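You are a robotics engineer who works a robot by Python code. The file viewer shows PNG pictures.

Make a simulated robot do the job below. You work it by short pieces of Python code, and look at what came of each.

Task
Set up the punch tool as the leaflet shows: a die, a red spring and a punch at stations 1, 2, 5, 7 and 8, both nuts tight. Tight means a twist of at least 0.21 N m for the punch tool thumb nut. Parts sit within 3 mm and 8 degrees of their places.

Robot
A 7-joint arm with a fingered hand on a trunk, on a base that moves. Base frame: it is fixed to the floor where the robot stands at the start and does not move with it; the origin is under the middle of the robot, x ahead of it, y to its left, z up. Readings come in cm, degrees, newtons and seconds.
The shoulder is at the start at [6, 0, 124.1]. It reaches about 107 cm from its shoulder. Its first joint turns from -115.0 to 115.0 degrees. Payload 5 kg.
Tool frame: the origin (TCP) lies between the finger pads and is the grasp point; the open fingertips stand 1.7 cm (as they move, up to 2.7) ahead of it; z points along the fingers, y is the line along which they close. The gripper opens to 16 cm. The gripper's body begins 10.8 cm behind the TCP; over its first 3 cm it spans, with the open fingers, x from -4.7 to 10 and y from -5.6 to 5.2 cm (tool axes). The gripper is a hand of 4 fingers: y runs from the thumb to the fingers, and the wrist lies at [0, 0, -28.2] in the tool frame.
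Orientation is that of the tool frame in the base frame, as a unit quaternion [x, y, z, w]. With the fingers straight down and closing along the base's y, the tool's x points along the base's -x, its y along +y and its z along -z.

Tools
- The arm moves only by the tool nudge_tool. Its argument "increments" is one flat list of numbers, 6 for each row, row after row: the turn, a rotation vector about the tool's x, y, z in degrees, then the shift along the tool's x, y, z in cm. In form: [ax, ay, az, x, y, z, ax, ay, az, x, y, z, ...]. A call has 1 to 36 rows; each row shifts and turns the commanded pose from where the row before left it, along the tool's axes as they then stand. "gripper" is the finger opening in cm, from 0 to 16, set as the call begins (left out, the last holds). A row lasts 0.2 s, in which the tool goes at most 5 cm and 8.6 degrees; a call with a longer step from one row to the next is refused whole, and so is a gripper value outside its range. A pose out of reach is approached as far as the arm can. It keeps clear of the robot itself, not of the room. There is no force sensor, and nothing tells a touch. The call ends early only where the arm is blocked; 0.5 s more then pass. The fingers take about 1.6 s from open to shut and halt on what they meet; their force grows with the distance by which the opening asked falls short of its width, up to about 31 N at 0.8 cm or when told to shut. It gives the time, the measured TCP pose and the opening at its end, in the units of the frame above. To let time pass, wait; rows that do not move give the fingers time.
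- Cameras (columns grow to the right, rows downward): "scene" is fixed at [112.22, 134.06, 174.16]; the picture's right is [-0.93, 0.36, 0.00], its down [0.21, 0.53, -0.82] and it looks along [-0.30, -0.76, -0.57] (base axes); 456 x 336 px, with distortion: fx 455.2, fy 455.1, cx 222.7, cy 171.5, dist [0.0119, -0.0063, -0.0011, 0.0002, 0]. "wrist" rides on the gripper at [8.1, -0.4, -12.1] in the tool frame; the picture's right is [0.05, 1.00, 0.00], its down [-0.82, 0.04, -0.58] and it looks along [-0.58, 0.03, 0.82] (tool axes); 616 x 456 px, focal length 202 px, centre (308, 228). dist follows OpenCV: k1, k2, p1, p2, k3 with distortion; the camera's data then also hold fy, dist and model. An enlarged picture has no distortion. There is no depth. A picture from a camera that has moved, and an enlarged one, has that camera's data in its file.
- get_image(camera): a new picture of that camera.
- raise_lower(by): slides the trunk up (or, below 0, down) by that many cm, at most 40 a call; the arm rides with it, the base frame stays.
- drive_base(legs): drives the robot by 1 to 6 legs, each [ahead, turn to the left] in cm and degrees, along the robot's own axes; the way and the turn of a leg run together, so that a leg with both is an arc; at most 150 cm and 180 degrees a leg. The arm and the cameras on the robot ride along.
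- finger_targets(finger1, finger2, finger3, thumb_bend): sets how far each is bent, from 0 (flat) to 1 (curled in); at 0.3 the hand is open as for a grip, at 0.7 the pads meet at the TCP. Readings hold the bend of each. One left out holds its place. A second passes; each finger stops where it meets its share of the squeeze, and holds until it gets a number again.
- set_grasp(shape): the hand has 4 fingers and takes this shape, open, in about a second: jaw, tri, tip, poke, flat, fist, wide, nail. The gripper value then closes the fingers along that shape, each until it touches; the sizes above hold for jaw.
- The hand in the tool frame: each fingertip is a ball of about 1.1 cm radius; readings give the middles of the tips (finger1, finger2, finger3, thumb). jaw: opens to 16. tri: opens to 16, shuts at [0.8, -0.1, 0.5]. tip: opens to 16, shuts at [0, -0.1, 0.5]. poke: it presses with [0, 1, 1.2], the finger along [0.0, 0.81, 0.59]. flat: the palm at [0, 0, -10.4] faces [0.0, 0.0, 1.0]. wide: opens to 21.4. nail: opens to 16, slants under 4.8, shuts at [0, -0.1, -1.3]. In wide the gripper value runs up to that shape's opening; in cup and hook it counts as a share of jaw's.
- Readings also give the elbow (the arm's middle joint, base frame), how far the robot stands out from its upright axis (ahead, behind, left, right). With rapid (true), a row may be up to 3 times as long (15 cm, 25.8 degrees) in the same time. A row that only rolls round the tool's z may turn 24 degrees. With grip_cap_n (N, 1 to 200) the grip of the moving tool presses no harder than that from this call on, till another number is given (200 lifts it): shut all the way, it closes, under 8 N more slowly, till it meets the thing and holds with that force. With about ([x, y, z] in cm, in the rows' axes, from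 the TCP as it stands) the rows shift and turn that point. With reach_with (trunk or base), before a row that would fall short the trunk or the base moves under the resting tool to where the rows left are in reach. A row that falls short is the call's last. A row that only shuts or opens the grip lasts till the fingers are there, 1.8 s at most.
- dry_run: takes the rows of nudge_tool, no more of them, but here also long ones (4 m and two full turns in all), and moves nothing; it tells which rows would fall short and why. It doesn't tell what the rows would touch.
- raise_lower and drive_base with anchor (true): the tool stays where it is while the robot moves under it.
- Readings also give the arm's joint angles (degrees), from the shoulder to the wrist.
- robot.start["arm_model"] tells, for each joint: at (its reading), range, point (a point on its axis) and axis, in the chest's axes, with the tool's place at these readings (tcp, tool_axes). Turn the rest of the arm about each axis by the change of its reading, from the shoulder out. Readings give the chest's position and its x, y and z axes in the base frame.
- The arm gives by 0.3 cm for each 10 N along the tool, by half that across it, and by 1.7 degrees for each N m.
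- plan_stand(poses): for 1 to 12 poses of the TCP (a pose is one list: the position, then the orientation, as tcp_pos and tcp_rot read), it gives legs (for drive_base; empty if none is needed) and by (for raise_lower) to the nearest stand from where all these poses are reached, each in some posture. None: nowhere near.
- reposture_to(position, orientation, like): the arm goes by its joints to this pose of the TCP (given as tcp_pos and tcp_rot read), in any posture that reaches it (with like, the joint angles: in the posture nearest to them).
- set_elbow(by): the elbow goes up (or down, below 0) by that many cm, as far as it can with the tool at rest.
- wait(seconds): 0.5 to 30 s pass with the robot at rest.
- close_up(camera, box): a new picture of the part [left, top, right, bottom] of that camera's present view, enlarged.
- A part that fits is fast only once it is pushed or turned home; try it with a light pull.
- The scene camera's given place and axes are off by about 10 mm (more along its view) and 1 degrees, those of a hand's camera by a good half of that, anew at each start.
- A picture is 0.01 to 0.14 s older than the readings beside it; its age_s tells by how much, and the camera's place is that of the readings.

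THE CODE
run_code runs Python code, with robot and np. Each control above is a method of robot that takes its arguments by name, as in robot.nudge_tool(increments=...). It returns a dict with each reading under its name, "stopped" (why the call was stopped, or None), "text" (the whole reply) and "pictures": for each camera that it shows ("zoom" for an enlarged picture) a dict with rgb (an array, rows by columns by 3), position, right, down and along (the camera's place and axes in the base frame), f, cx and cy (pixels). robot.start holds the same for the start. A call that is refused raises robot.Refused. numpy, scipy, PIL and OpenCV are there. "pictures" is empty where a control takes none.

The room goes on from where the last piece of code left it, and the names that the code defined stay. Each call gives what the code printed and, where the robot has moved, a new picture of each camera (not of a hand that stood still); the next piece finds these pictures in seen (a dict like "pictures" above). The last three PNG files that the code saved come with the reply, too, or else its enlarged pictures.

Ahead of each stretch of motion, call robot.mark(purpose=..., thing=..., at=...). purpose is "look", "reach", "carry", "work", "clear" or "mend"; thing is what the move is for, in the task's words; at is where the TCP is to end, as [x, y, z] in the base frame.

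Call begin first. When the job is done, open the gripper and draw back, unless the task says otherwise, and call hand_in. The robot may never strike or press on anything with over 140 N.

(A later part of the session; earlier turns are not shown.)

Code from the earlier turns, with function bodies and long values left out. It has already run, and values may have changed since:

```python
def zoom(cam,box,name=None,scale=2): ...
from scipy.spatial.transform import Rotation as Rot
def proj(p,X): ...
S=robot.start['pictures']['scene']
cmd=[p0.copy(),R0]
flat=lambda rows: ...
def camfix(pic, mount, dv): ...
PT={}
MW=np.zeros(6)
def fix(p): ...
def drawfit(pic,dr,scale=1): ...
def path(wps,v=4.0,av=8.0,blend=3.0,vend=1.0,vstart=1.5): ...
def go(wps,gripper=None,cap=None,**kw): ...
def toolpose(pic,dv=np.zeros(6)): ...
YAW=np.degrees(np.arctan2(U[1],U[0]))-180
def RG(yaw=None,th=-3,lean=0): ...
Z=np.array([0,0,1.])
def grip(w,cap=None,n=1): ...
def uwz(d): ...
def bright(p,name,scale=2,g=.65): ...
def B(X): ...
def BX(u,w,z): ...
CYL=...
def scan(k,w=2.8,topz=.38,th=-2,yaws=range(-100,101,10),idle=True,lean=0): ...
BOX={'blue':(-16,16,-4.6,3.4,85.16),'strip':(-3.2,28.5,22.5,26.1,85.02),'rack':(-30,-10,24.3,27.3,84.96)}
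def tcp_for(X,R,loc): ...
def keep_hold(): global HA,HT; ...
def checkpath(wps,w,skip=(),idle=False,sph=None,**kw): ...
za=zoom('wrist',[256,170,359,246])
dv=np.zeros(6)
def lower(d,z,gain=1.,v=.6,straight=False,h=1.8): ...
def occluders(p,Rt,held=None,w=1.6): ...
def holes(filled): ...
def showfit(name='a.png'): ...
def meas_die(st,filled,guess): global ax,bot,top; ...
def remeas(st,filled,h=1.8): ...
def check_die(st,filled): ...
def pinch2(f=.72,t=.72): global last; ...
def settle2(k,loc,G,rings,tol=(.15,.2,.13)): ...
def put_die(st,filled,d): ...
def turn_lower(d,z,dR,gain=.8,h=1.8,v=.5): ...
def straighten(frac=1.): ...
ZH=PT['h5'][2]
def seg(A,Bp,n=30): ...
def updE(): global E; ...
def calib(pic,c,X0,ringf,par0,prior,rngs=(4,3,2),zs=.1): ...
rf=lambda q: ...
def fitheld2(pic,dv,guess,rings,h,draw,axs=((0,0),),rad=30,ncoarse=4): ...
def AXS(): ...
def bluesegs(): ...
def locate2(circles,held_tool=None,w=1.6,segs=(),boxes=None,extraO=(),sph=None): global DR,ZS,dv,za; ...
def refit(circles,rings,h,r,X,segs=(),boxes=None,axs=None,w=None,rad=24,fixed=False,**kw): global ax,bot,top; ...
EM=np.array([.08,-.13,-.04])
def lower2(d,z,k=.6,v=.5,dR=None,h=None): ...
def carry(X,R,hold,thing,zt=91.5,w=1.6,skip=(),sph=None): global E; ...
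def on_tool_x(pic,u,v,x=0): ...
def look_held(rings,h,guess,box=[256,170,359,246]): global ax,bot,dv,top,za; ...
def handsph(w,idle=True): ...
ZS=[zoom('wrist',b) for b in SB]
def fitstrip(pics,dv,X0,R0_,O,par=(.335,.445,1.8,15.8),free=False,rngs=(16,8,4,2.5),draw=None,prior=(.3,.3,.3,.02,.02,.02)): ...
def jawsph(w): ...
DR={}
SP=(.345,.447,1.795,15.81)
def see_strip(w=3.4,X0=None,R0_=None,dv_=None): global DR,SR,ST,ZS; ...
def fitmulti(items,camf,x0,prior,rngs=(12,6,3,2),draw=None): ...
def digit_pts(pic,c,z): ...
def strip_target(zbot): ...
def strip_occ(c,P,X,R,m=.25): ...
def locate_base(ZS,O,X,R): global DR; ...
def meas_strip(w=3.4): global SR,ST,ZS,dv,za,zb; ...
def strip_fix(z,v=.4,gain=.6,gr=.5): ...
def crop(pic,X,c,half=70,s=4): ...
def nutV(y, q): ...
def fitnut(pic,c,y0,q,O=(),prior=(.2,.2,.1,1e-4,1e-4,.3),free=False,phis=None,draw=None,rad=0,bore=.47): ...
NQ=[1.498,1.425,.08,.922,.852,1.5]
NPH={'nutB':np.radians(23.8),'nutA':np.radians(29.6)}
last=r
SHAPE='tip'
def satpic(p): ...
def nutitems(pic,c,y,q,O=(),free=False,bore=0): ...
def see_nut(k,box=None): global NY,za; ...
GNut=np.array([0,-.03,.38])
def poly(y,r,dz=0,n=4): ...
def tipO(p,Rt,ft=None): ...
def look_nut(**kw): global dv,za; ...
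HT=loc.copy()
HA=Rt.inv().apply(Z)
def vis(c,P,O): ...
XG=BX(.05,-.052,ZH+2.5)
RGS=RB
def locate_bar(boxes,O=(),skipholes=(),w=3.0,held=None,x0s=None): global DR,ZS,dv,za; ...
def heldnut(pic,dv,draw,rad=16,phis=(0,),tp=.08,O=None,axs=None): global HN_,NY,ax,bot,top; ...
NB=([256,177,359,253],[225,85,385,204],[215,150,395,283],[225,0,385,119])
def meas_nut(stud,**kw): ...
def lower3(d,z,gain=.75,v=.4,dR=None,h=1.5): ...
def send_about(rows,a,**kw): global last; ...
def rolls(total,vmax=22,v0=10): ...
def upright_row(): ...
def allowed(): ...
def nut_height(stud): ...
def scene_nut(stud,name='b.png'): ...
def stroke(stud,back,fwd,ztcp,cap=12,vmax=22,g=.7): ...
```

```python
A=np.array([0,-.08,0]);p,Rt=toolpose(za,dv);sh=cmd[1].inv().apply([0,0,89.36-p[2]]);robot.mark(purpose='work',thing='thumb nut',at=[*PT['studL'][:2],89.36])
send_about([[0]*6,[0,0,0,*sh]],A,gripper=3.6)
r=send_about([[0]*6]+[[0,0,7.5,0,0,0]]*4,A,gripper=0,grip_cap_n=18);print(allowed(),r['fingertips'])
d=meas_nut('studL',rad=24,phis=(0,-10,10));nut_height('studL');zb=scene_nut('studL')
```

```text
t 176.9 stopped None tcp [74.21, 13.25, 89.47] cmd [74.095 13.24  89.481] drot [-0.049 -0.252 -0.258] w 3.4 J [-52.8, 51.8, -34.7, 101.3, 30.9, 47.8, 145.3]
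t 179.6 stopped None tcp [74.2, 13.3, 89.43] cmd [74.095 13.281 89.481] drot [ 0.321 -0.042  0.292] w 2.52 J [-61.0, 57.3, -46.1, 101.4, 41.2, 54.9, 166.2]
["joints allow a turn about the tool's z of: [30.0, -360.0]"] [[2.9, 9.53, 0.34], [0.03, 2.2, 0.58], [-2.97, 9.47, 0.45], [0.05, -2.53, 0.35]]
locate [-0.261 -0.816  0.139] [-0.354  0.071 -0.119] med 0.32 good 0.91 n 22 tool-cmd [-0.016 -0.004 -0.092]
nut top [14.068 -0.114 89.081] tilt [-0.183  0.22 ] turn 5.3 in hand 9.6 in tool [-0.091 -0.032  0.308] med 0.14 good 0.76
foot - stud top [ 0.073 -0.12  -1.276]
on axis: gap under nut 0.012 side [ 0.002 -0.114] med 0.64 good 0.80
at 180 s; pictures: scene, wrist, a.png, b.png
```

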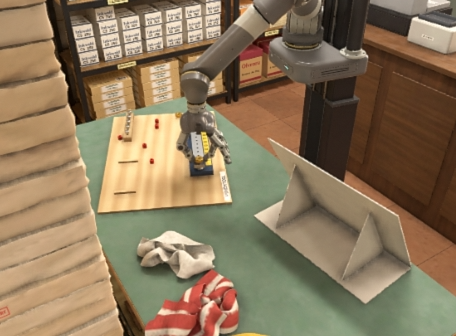

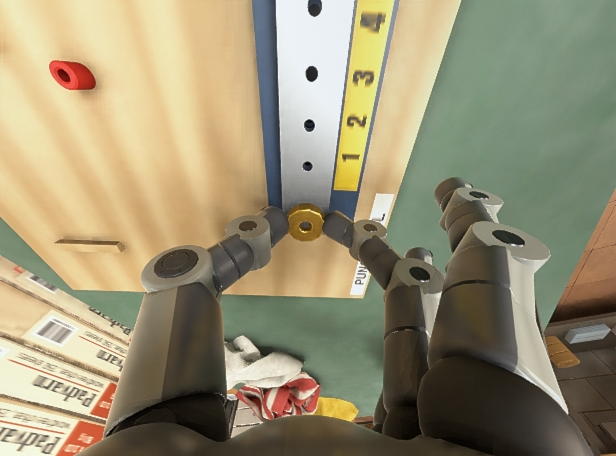

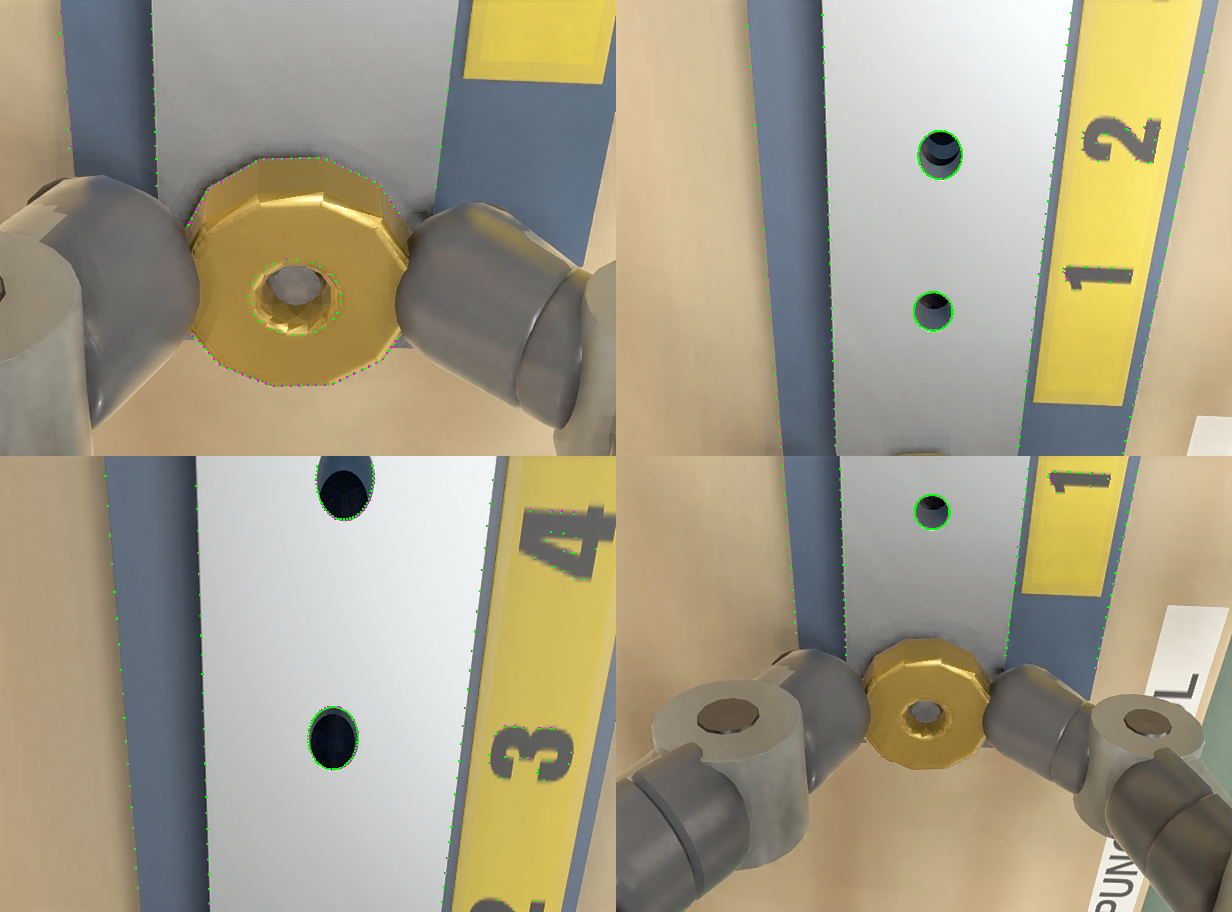

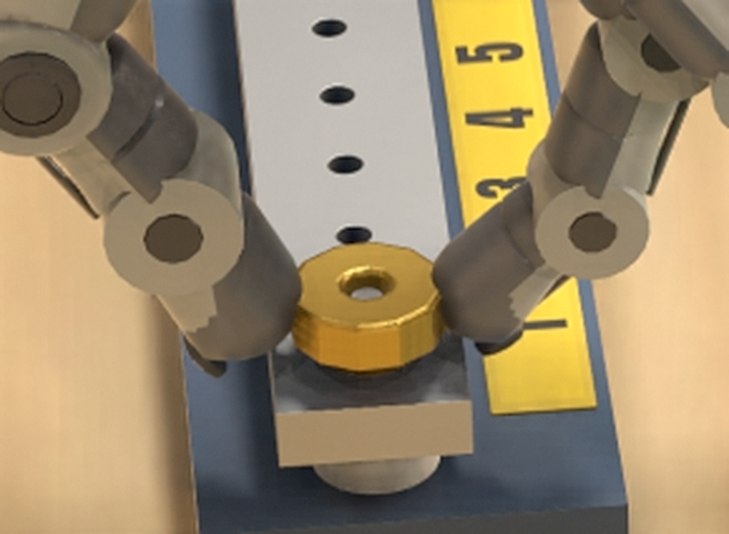

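```python
r=send_about([[0,0,5,0,0,0]]*4,A);print(allowed(),r['fingertips'])
XG=BX(.05,0,ZH+2.5)
def refit_bar():
    global XG,RGS,dv
    p,Rt=toolpose(za);O=[(p+Rt.apply(l),r+.4) for l,r in handsph(2.8,False)]+[(p+Rt.apply(f),1.5) for f in (last['fingertips'][0],last['fingertips'][2])]+[(PT[s]-.3*Z,1.9) for s in('studL','studR')]
    O+=[(T-Z*s,r*1.12) for k,(T,r) in CYL.items() if k.startswith('on') for s in np.arange(0,T[2]-XG[2]-.2,.4)]
    dv=locate_base(ZS,O,XG,RGS);X,R,_=fitstrip(ZS,dv,XG,RGS,O,SP,draw=DR,rngs=(8,4,2.5),prior=(.1,.1,.003,.0005,.0005,.005))
    XG,RGS=X,R
    for i in range(1,10): PT['g%d'%i]=XG+RGS.apply([(5-i)*2.5,0,0])
    print('ends',uwz(XG+RGS.apply([14,0,1.2])-PT['studL']),uwz(XG+RGS.apply([-14,0,1.2])-PT['studR']))
ZS=[zoom('wrist',b) for b in NB];za=ZS[0];refit_bar();heldnut(za,dv,DR,rad=16,phis=(0,-10,10));keep_hold();nut_height('studL');showfit();zb=scene_nut('studL')
```

```text
t 180.9 stopped None tcp [74.24, 13.26, 89.38] cmd [74.106 13.306 89.481] drot [-0.102 -0.053 -0.265] w 2.48 J [-70.8, 69.7, -62.9, 101.2, 53.1, 71.7, 172.4]
["joints allow a turn about the tool's z of: [10.0, -360.0]"] [[2.99, 9.38, 0.56], [0.03, 2.2, 0.58], [-2.97, 9.47, 0.45], [0.05, -2.53, 0.35]]
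locate [-0.031  0.031 -0.019] [ 0.144 -0.047 -0.101] med 0.16 good 0.92
strip [ 0.044 -0.007 87.655] roll,pitch,yaw [-0.001  0.015 -0.184]  med 0.16 good 1.00 n 11
ends [ 0.045  0.038 -0.005] [ 0.045 -0.052  0.002]
nut top [14.056  0.007 89.091] tilt [0.292 0.105] turn 15.9 in hand 9.4 in tool [-0.036 -0.038  0.329] med 0.15 good 0.78
on axis: gap under nut 0.003 side [ 0.005 -0.011] med 0.39 good 0.93
at 181 s; pictures: scene, wrist, a.png, b.png
```

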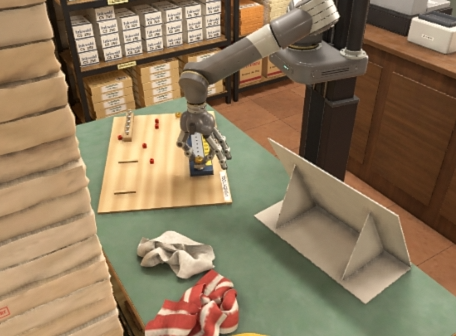

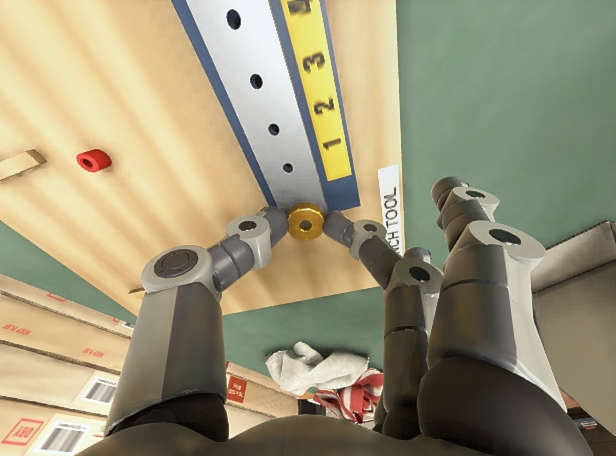

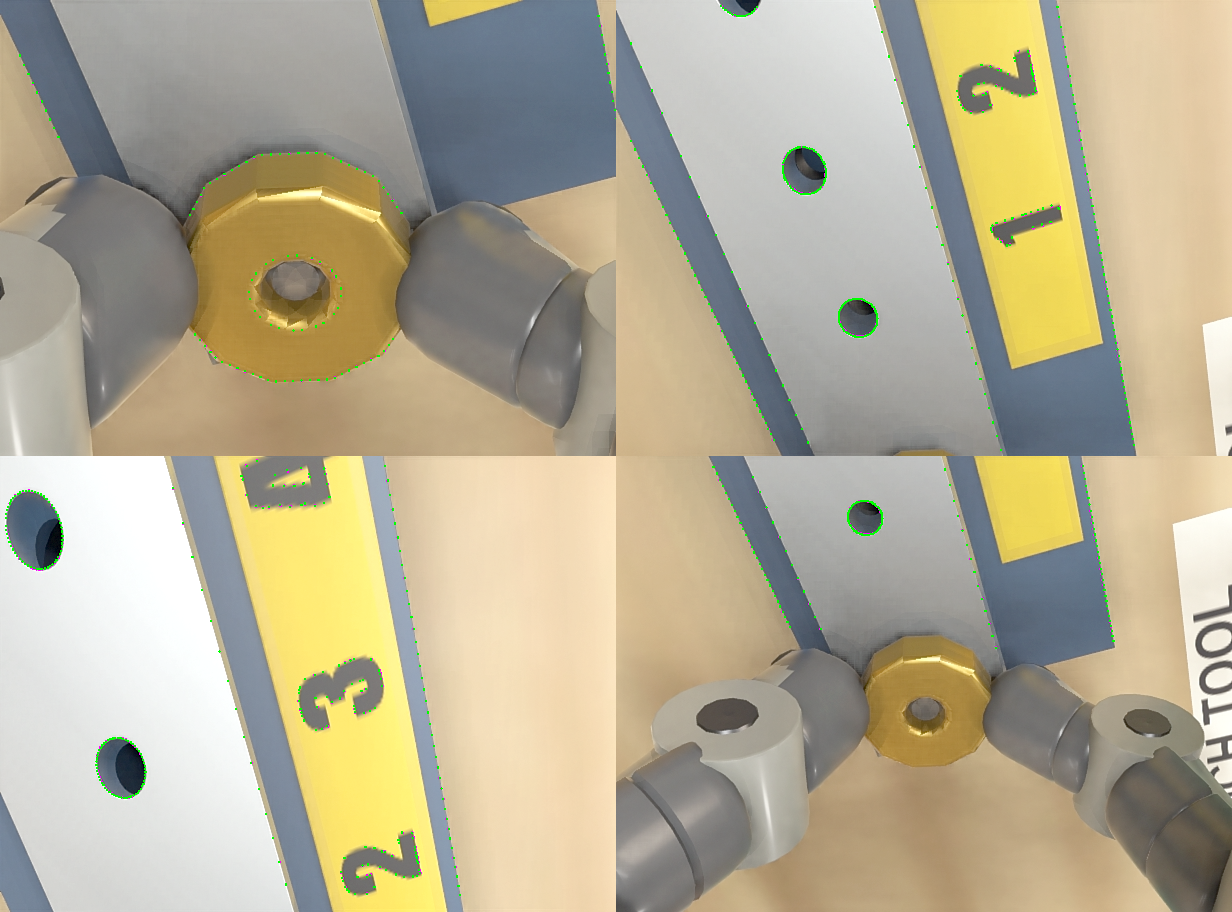

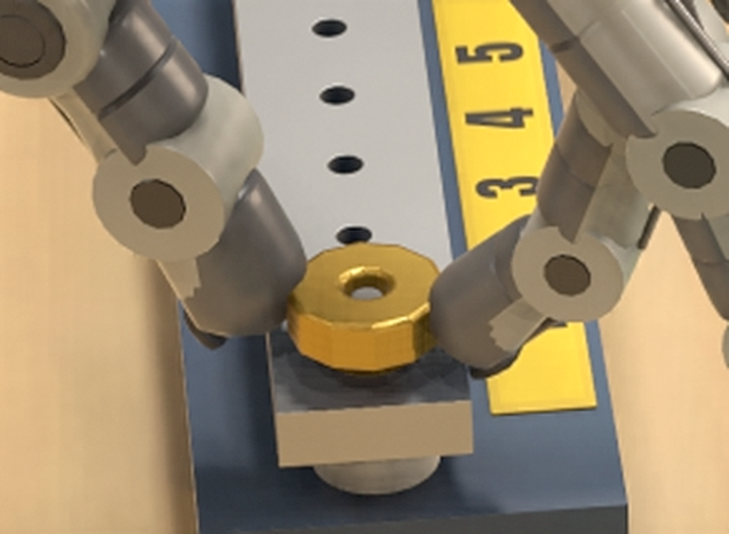

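```python
def short_stroke(stud,back,fwd,cap,zt=89.40,lift=.35):
    A=np.array([0,-.06,0]);p,Rt=toolpose(za,dv);robot.mark(purpose='work',thing='thumb nut',at=[*PT[stud][:2],zt])
    dlt=np.r_[PT[stud][:2],0]-np.array([.07,.0,0])-cmd[0]-cmd[1].apply(A);dlt[2]=lift;sh=cmd[1].inv().apply(dlt)
    send_about([[0]*6,[0,0,0,*sh]]+rolls(-back,24,12)+[[0,0,0,0,0,lift+p[2]-zt]],A,gripper=4.2)
    n=int(np.ceil(fwd/8));r=send_about([[0]*6]+[[0,0,fwd/n,0,0,0]]*n,A,gripper=0,grip_cap_n=cap);print(allowed(),r['fingertips'])
def meas_tight(stud):
    locate_bar(NB,held=(HT,HA,1.3,1.5),w=2.8);heldnut(za,dv,DR,rad=24,phis=(0,-10,10));keep_hold();nut_height(stud);showfit();scene_nut(stud)
short_stroke('studL',218,50,20);meas_tight('studL')
```

```text
t 184.9 stopped None tcp [74.25, 13.33, 89.46] cmd [74.222 13.263 89.46 ] drot [ 0.083 -0.079 -0.547] w 4.05 J [-39.6, 46.8, -16.7, 101.2, 10.6, 40.8, -4.9]
t 187.7 stopped None tcp [74.37, 13.21, 89.49] cmd [74.203 13.216 89.46 ] drot [ 0.107  0.042 -0.415] w 2.45 J [-48.1, 49.5, -28.2, 101.3, 24.2, 44.6, 33.1]
["joints allow a turn about the tool's z of: [180.0, -260.0]"] [[2.92, 9.54, 0.42], [-0.05, 2.08, 0.58], [-2.97, 9.49, 0.41], [0.01, -2.51, 0.33]]
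locate [0.071 0.064 1.2  ] [-0.112  0.057 -0.036] med 0.49 good 0.75 n 19 tool-cmd [ 0.084 -0.092  0.071]
nut top [13.948  0.014 89.051] tilt [0.414 0.907] turn 2.8 in hand 11.8 in tool [ 0.019 -0.095  0.481] med 0.23 good 0.98
on axis: gap under nut -0.032 side [-0.019  0.031] med 0.47 good 0.97
at 188 s; pictures: scene, wrist, a.png, b.png
```

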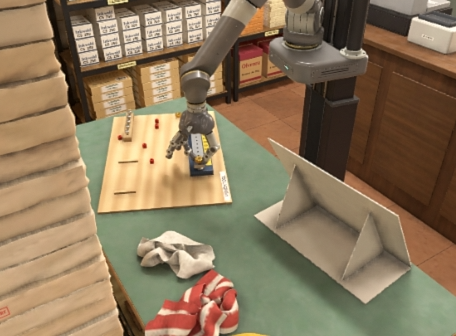

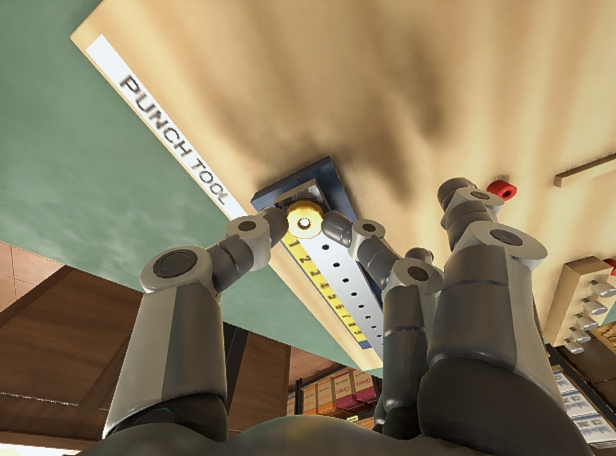

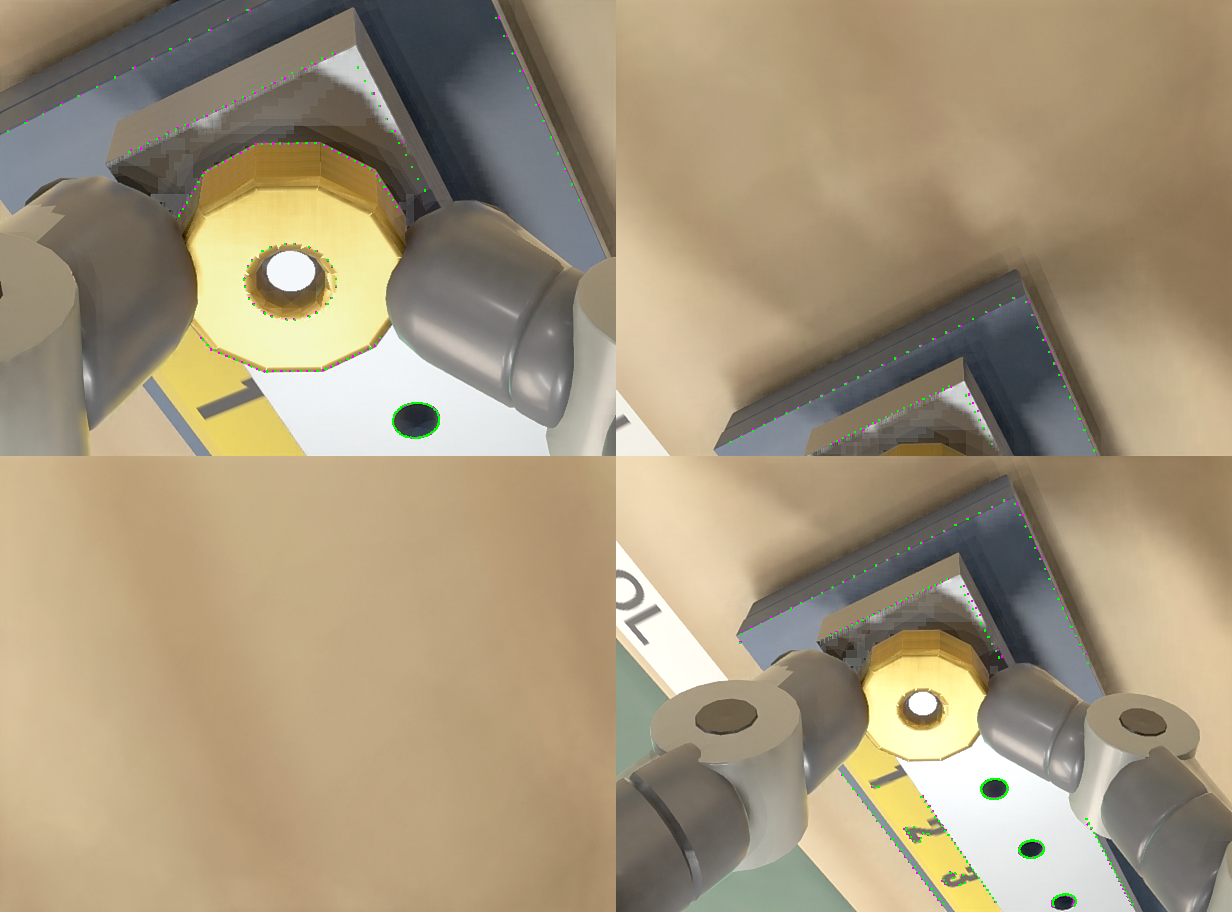

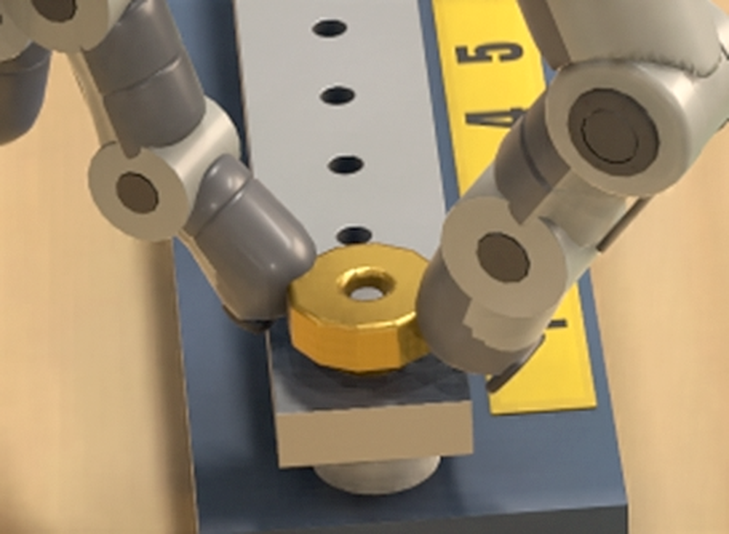

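```python
print(NB,NQ,CYL,BOX,PT)
w=robot.get_image(camera='wrist')['pictures']['wrist'];bright(w,'a.png',1.3,.8)
scene_nut('studL')
```

```text
([256, 177, 359, 253], [225, 85, 385, 204], [215, 150, 395, 283], [225, 0, 385, 119]) [1.498, 1.425, 0.08, 0.922, 0.852, 1.5] {'sp1': [array([ 78.865, -26.775,  84.535]), 0.8], 'sp2': [array([ 80.009, -22.426,  84.535]), 0.8], 'sp3': [array([ 95.297, -19.636,  84.532]), 0.8], 'sp4': [array([ 87.917, -10.051,  84.535]), 0.8], 'sp5': [array([87.951,  1.052, 84.534]), 0.8], 'nutA': [array([ 69.14 , -28.298,  84.507]), 1.5], 'p1': [array([ 88.313, -33.93 ,  86.766]), 0.8], 'p2': [array([ 89.339, -30.129,  86.766]), 0.8], 'p3': [array([ 90.365, -26.253,  86.766]), 0.8], 'p4': [array([ 91.397, -22.426,  86.765]), 0.8], 'p5': [array([ 92.431, -18.532,  86.766]), 0.8], 'studL': [array([74.232, 13.26 , 88.857]), 0.4], 'studR': [array([ 66.993, -13.787,  88.857]), 0.4], 'd8': [array([68.673, -7.508, 86.055]), 0.8], 'd7': [array([69.32 , -5.093, 86.056]), 0.8], 'd5': [array([70.612, -0.264, 86.057]), 0.8], 'd2': [array([72.552,  6.981, 86.059]), 0.8], 'd1': [array([73.198,  9.396, 86.059]), 0.8], 'sL': [array([74.232, 13.26 , 86.457]), 1.2], 'sR': [array([ 66.993, -13.787,  86.457]), 1.2]} {'blue': (-16, 16, -4.6, 3.4, 85.16), 'rack': (-30, -10, 24.3, 27.3, 84.96), 'bar': (-15.8, 15.8, -1.8, 1.8, np.float64(87.65714285480178)), 'blk1': (21.4, 23, 21, 28.6, 83.76), 'blk2': (3.4, 4.7, 21, 28.6, 83.76)} {'blueFL': array([77.969, 14.312, 85.157]), 'blueFR': array([ 69.714, -16.526,  85.156]), 'blueNR': array([ 62.093, -14.475,  85.157]), 'dieA': array([ 58.712, -23.382,  84.735]), 'dieB': array([ 93.178, -37.019,  84.74 ]), 'dieC': array([87.284,  4.61 , 84.739]), 'dieD': array([90.797, 17.617, 84.738]), 'dieE': array([91.955, 21.955, 84.736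]), 'g1': array([73.233,  9.433, 87.653]), 'g5': array([70.617, -0.219, 87.655]), 'g8': array([68.655, -7.458, 87.657]), 'g9': array([68.   , -9.871, 87.658]), 'gL': array([101.015,  19.173,  85.02 ]), 'gR': array([93.743, -7.872, 85.019]), 'h1': array([73.198,  9.396, 85.159]), 'h2': array([72.552,  6.981, 85.159]), 'h3': array([71.905,  4.566, 85.159]), 'h4': array([71.259,  2.151, 85.158]), 'h5': array([70.612, -0.264, 85.157]), 'h6': array([69.966, -2.679, 85.157]), 'h7': array([69.32 , -5.093, 85.156]), 'h8': array([68.673, -7.508, 85.155]), 'h9': array([68.027, -9.924, 85.155]), 'nutA': array([ 69.14 , -28.298,  84.47 ]), 'nutB': array([85.113, -6.766, 84.47 ]), 'p1': array([ 88.313, -33.93 ,  86.766]), 'p2': array([ 89.339, -30.129,  86.766]), 'p3': array([ 90.365, -26.253,  86.766]), 'p4': array([ 91.397, -22.426,  86.765]), 'p5': array([ 92.431, -18.532,  86.766]), 'sp1': array([ 78.865, -26.775,  84.535]), 'sp2': array([ 80.009, -22.426,  84.535]), 'sp3': array([ 95.297, -19.636,  84.532]), 'sp4': array([ 87.917, -10.051,  84.535]), 'sp5': array([87.951,  1.052, 84.534]), 'spcA': array([ 82.973, -26.884,  84.26 ]), 'spcB': array([81.975, 19.483, 84.24 ]), 'studL': array([74.232, 13.26 , 88.857]), 'studR': array([ 66.993, -13.787,  88.857]), 'g2': array([72.579,  7.02 , 87.653]), 'g3': array([71.925,  4.607, 87.654]), 'g4': array([71.271,  2.194, 87.655]), 'g6': array([69.963, -2.632, 87.656]), 'g7': array([69.309, -5.045, 87.657])}
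at 188 s; pictures: a.png, b.png
```

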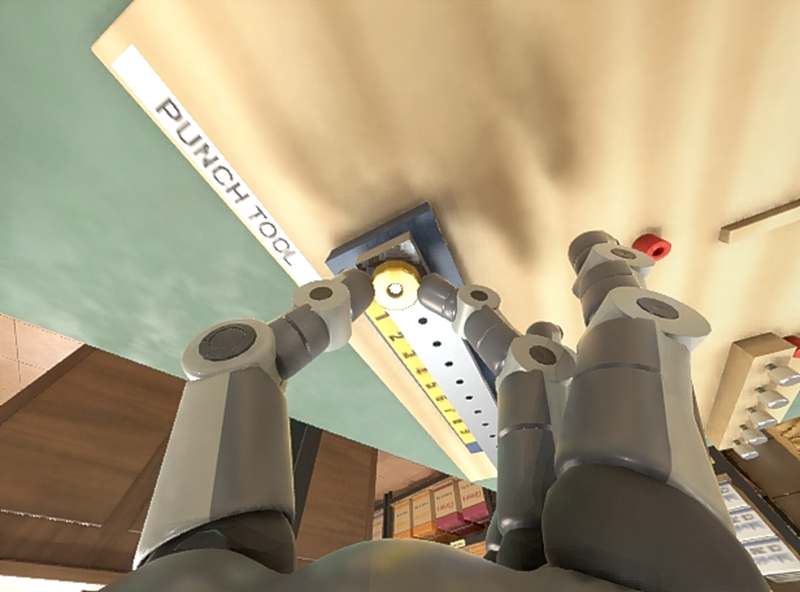

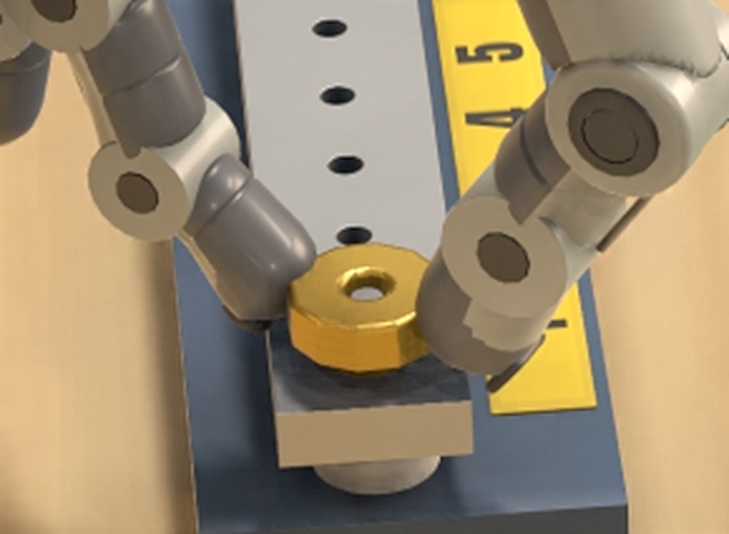

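```python
def nut_angle(stud,name='b.png'):
    # turn angle of the seated nut from the fixed scene camera
    X=np.r_[PT[stud][:2],XG[2]+1.5];u,v=proj(fix(S),X-.5*Z);zb=zoom('scene',[u-14,v-11,u+14,v+10]);sp=satpic(zb);dr={}
    p,Rt=cmd[0]+EM,cmd[1];O=[(np.array(last['fingertips'][i]) if False else p+Rt.apply(last['fingertips'][i]),1.35) for i in(1,3)]
    y,_=fitnut(sp,fix(zb),np.r_[X,0,0,0],NQ,O=O,phis=np.radians([0,7.5,15,22.5]),draw=dr,rad=30,prior=(.3,.3,.05,1e-4,1e-4,.15))
    bright(drawfit(zb,dr[id(sp)]),name,1.4,.8);return zb,y
print(last['fingertips'],cmd[0],last['text'])
zb0,y0=nut_angle('studL')
look_nut(rad=16,phis=(0,-10,10))
```

```text
[[2.92, 9.54, 0.42], [-0.05, 2.08, 0.58], [-2.97, 9.49, 0.41], [0.01, -2.51, 0.33]] [74.203 13.216 89.46 ] t: 187.7
tcp_pos: [74.37, 13.21, 89.49]
tcp_rot: [0.929, 0.37, 0.0, -0.001]
gripper_width: 2.45
shape: tip
bend: [0.26, 0.65, 0.27, 0.63]
fingertips: [[2.92, 9.54, 0.42], [-0.05, 2.08, 0.58], [-2.97, 9.49, 0.41], [0.01, -2.51, 0.33]]
joint angles: [-48.1, 49.5, -28.2, 101.3, 24.2, 44.6, 33.1]
elbow: [47.32, 11.72, 146.53]
joints allow a turn about the tool's z of: [180.0, -260.0]
trunk travel left (down, up): [-85.0, 14.0]
robot x, y, heading: [18.14, -10.12, -1.3]
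stands out: [66.0, 30.2, 34.5, 34.5]
chest position: [18.17, -10.07, 124.06]
chest axes: [[0.9997, -0.0229, 0.0002], [0.0229, 0.9997, -0.0004], [-0.0002, 0.0005, 1.0]]
nut [14.078 -0.003 89.164] tilt [-0.  0.] turn 3.4  med 0.27 good 0.93
nut top [13.988 -0.007 89.065] tilt [0.594 0.601] turn 2.2 in hand 11.2 in tool [ 0.009 -0.105  0.504] med 0.19 good 0.96
at 188 s; pictures: b.png, a.png
```

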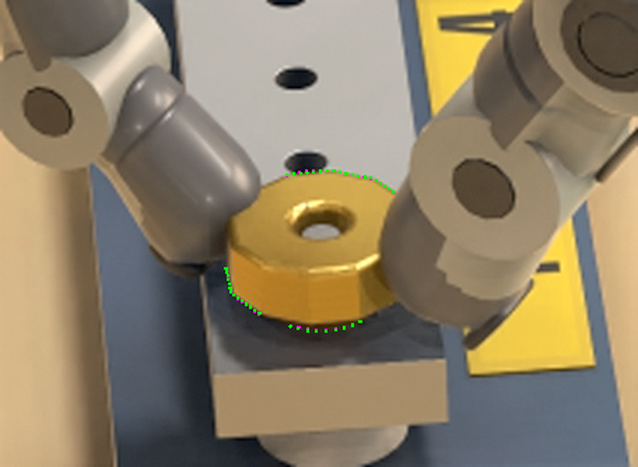

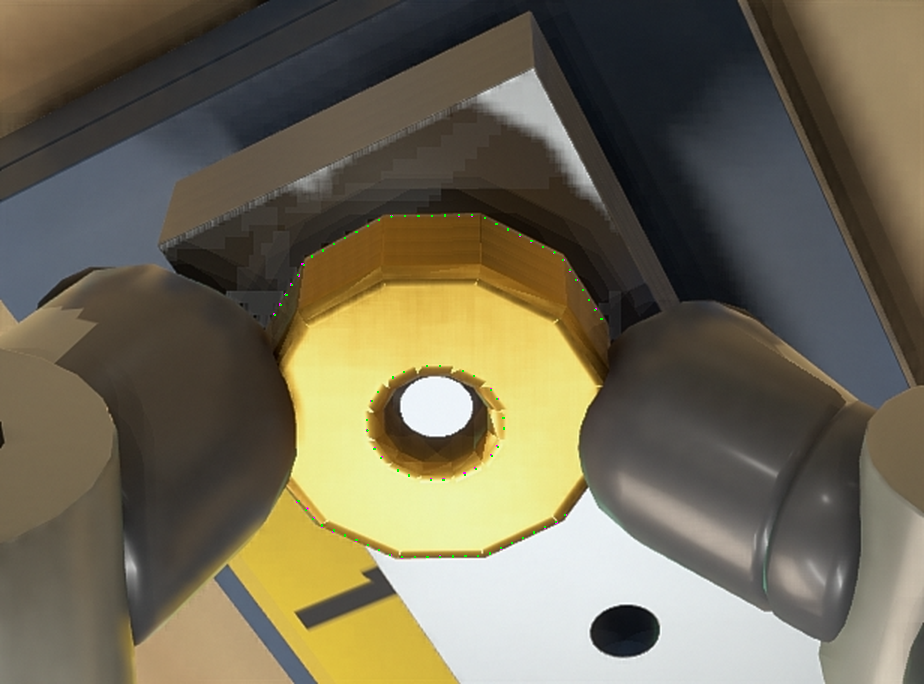

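```python
short_stroke('studL',57,40,22)
zb1,y1=nut_angle('studL')
look_nut(rad=16,phis=(0,-10,10))
```

```text
t 190.4 stopped None tcp [74.25, 13.32, 89.32] cmd [74.221 13.271 89.292] drot [ 0.    0.   -0.21] w 4.32 J [-38.1, 46.9, -14.8, 101.2, 8.9, 39.9, -10.0]
t 193.2 stopped None tcp [74.17, 13.21, 89.22] cmd [74.214 13.23  89.292] drot [-0.328  0.34  -1.163] w 2.56 J [-45.1, 48.5, -24.0, 101.7, 20.0, 41.9, 19.9]
["joints allow a turn about the tool's z of: [200.0, -250.0]"] [[2.99, 9.51, 0.45], [-0.01, 2.2, 0.61], [-3.0, 9.5, 0.46], [-0.01, -2.47, 0.32]]
nut [14.072 -0.003 89.147] tilt [-0.  0.] turn 28.4  med 0.24 good 0.91
nut top [13.962 -0.057 89.029] tilt [1.098 0.028] turn 28.6 in hand 2.4 in tool [ 0.098 -0.069  0.261] med 0.14 good 0.96
at 193 s; pictures: scene, wrist, b.png, a.png
```

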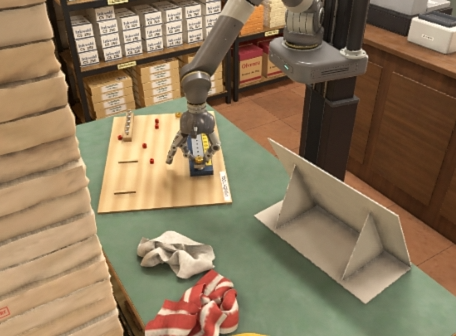

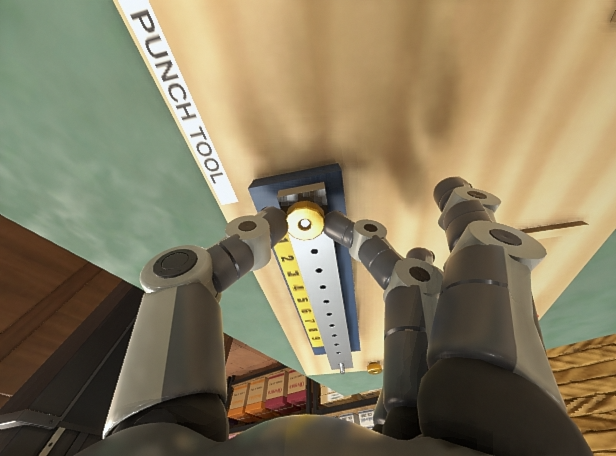

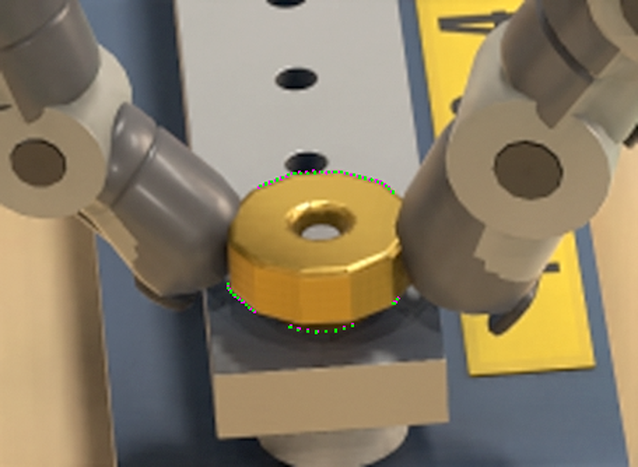

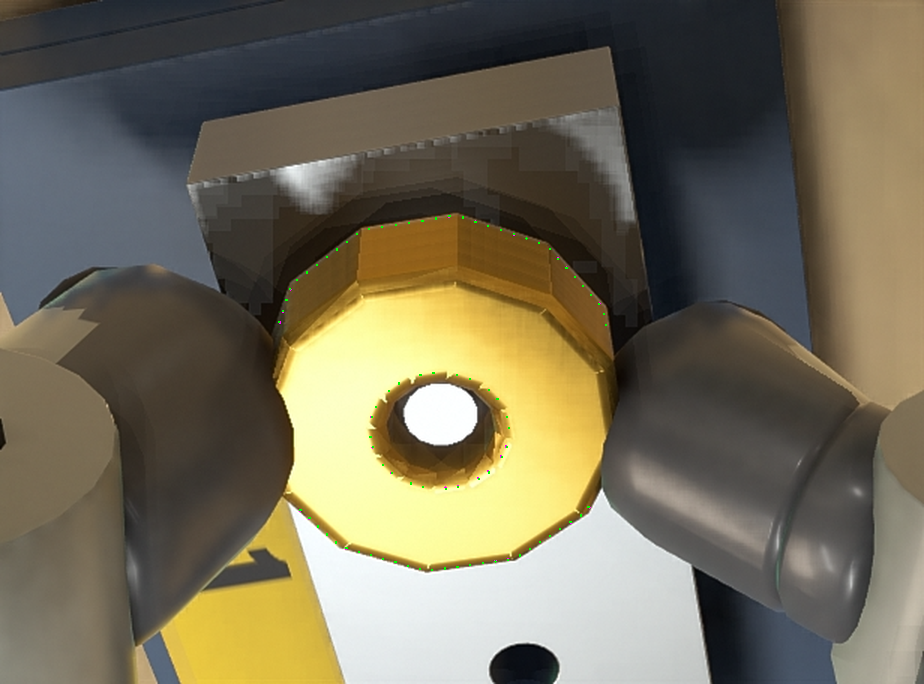

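```python
robot.mark(purpose='work',thing='thumb nut',at=list(cmd[0]))
r=send_about([[0,0,6,0,0,0]]*2,[0,-.06,0]);print(r['fingertips'])
zb2,y2=nut_angle('studL')
look_nut(rad=16,phis=(0,-10,10))
```

```text
t 193.8 stopped None tcp [74.4, 13.32, 89.14] cmd [74.207 13.22  89.292] drot [-0.605  0.232 -0.757] w 2.52 J [-48.5, 49.9, -28.3, 101.3, 24.5, 43.7, 28.3]
[[2.99, 9.51, 0.45], [-0.05, 2.26, 0.65], [-3.0, 9.5, 0.46], [0.02, -2.44, 0.42]]
nut [14.061 -0.006 89.147] tilt [-0.  0.] turn 27.4  med 0.26 good 0.93
nut top [14.102  0.038 89.332] tilt [-0.746  0.574] turn 27.4 in hand 21.3 in tool [-0.037 -0.107  0.029] med 0.29 good 0.89
at 194 s; pictures: scene, wrist, b.png, a.png
```

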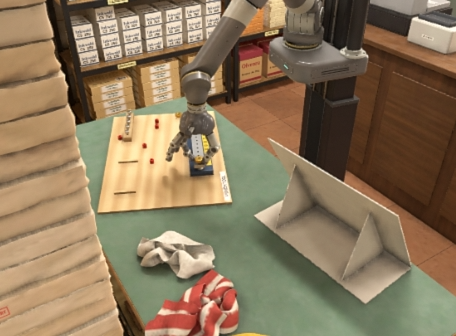

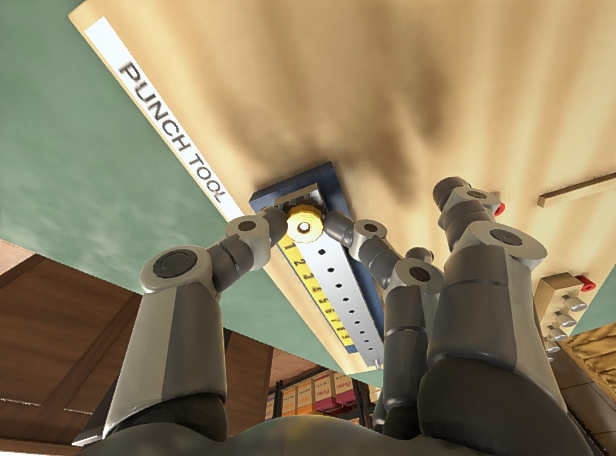

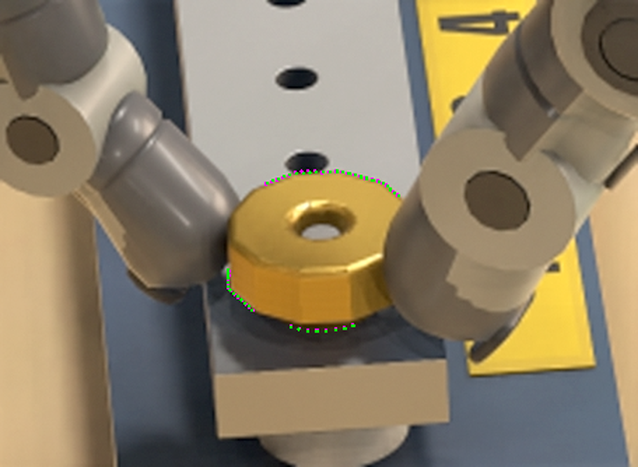

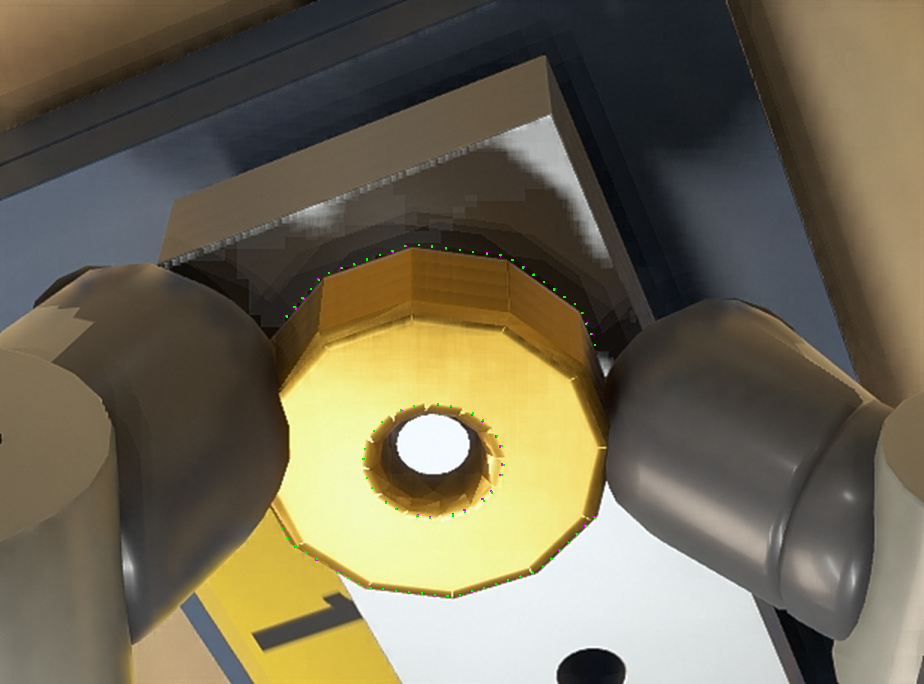

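```python
p_a,R_a=locate_bar(NB,held=(HT,HA,1.3,1.5),w=2.8);q_a=Rot.from_quat(last['tcp_rot']);ZSa=ZS
robot.mark(purpose='clear',thing='thumb nut',at=list(cmd[0]))
r=grip(4.2)
p_b,R_b=locate_bar(NB,held=(HT,HA,1.3,1.5),w=4.2);showfit()
print('spring back cam',np.degrees((R_a.inv()*R_b).as_rotvec()),'reading',np.degrees((q_a.inv()*Rot.from_quat(r['tcp_rot'])).as_rotvec()),p_a,p_b)
zb3,y3=nut_angle('studL')
```

```text
locate [0.134 0.025 0.683] [-0.021  0.021 -0.038] med 0.39 good 0.83 n 17 tool-cmd [0.244 0.077 0.019]
t 196.1 stopped None tcp [74.1, 13.06, 89.07] cmd [74.207 13.22  89.292] drot [-0.047  0.105 -0.14 ] w 4.11 J [-48.1, 50.0, -28.1, 101.4, 24.7, 44.0, 28.3]
[[2.98, 12.46, -1.52], [-0.05, 3.15, 0.69], [-3.05, 12.45, -1.48], [0.02, -3.47, 0.4]] [0.02, 0.59, 0.01, 0.59]
locate [ 0.065 -0.215  0.096] [-0.097 -0.034  0.03 ] med 0.41 good 0.84 n 17 tool-cmd [-0.02  -0.204 -0.121]
spring back cam [ 0.239 -0.174  1.122] reading [ 0.558 -0.127  0.617] [74.45  13.297 89.311] [74.187 13.016 89.171]
nut [14.03  -0.024 89.139] tilt [-0.  0.] turn 28.9  med 0.22 good 0.93
at 196 s; pictures: scene, wrist, a.png, b.png
```

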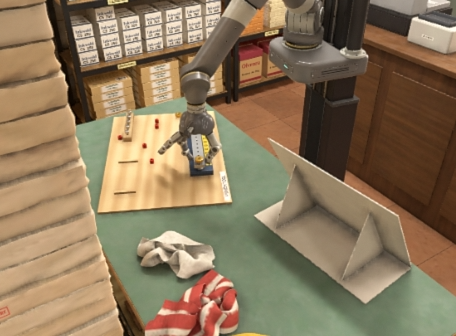

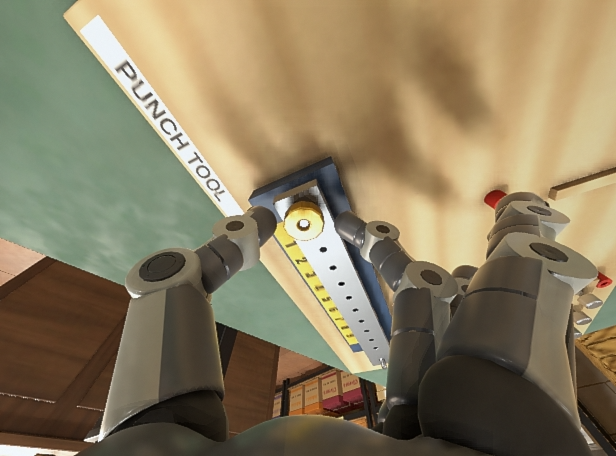

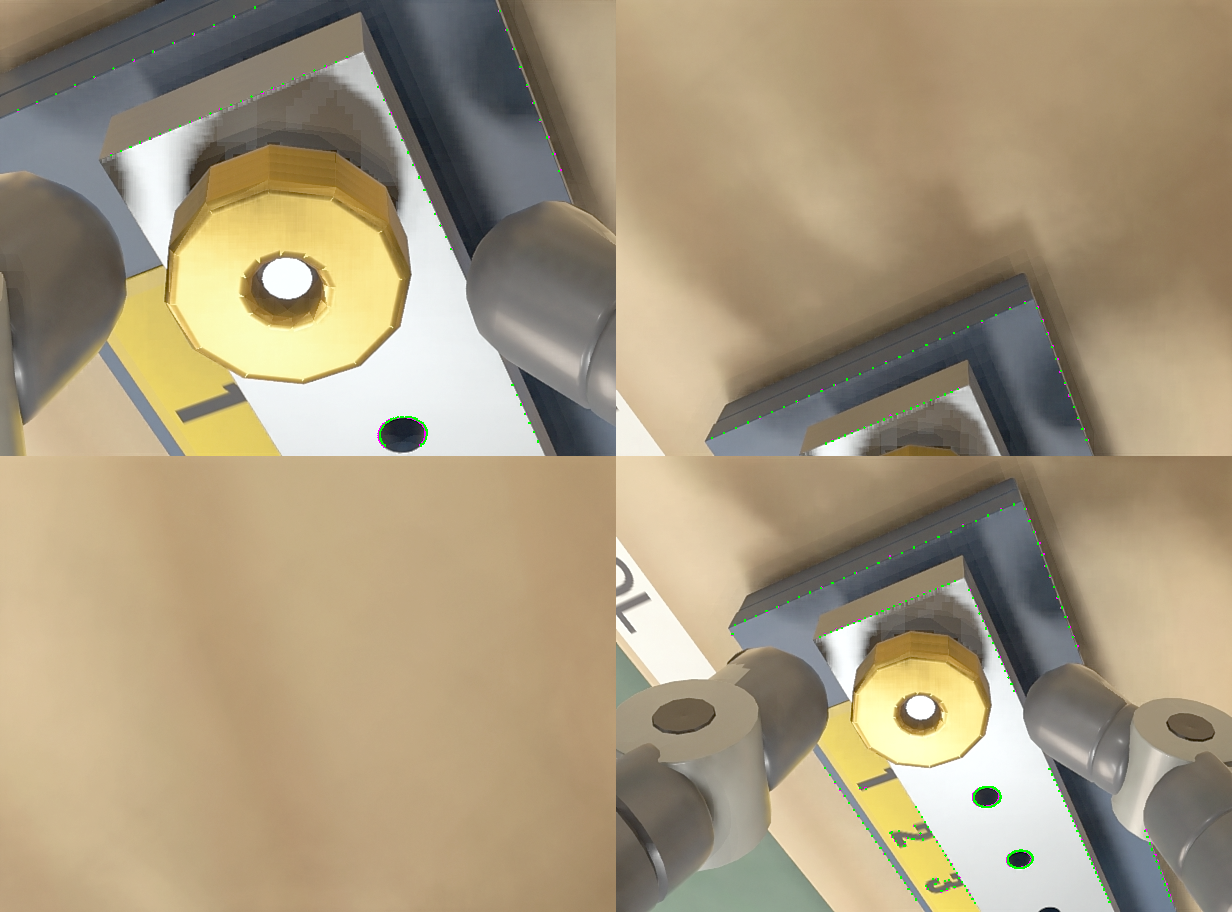

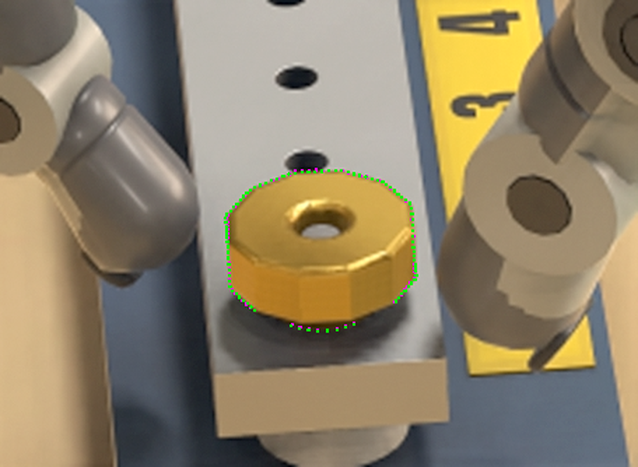

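```python
CYL['onL']=[np.r_[PT['studL'][:2],89.16],1.5]
print(GNut,np.degrees(NPH['nutA'])%30,SHAPE,YAW)
scan('nutA',4.2,.38,-2,[120,150,165,180,195,210])
E=EM.copy();Rp=RG(YAW+180,-2);tgt=tcp_for(PT['nutA'],Rp,GNut);up=cmd[0].copy();up[2]=92.3
mid=(up+np.r_[tgt[:2],92.3])/2
wps=[(up,cmd[1]),(mid,RG(YAW+80,-1)),(np.r_[tgt[:2],91.5],RG(YAW+172,-2)),(tgt+1.2*Z,Rp)]
print(len(path(wps,av=8.4)));checkpath(wps,4.2,skip=('nutA',),idle=True,av=8.4)
print(robot.dry_run(increments=flat(path(wps,av=8.4)[:36]))['text'])
```

```text
[ 0.   -0.03  0.38] 29.600000000000005 tip -104.98370719089195
nutA 120:-0.7bar 150:2.0blue 165:4.5blue 180:4.1sp1 195:3.5sp1 210:3.5sp1
28
path clearance (0.51, 'onL', 0) every row is in reach
every row is in reach
fingertips at the last pose, as now bent (base frame): [[56.4, -27.9, 88.0], [66.0, -27.3, 85.4], [57.9, -22.1, 88.0], [72.4, -29.0, 85.5]]
at 196 s; pictures: scene, wrist
```

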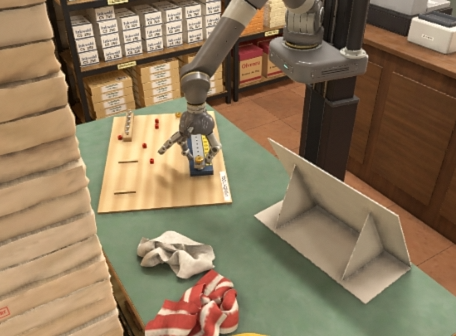

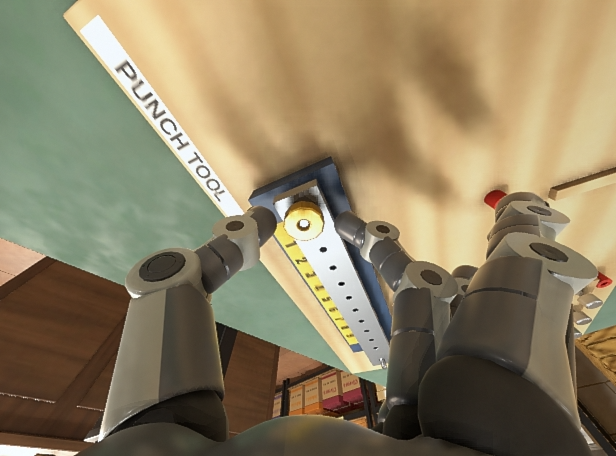

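```python
robot.mark(purpose='reach',thing='thumb nut',at=list(tgt));r=go(wps,av=8.4);print(allowed())
loc=see_nut('nutA')
```

```text
t 202.1 stopped None tcp [69.08, -27.91, 85.95] cmd [ 69.044 -28.164  86.091] drot [-0.292 -0.025 -0.03 ] w 4.11 J [42.2, 48.6, 26.1, 111.7, -49.3, 36.6, -163.7]
["joints allow a turn about the tool's z of: [360.0, -20.0]"]
nut [-27.469   5.92   84.306] tilt [0. 0.] turn 0.6  med 0.14 good 0.99
in tool [ 0.127 -0.277  1.766] tool-cmd [ 0.018  0.005 -0.009]
at 202 s; pictures: scene, wrist, a.png
```

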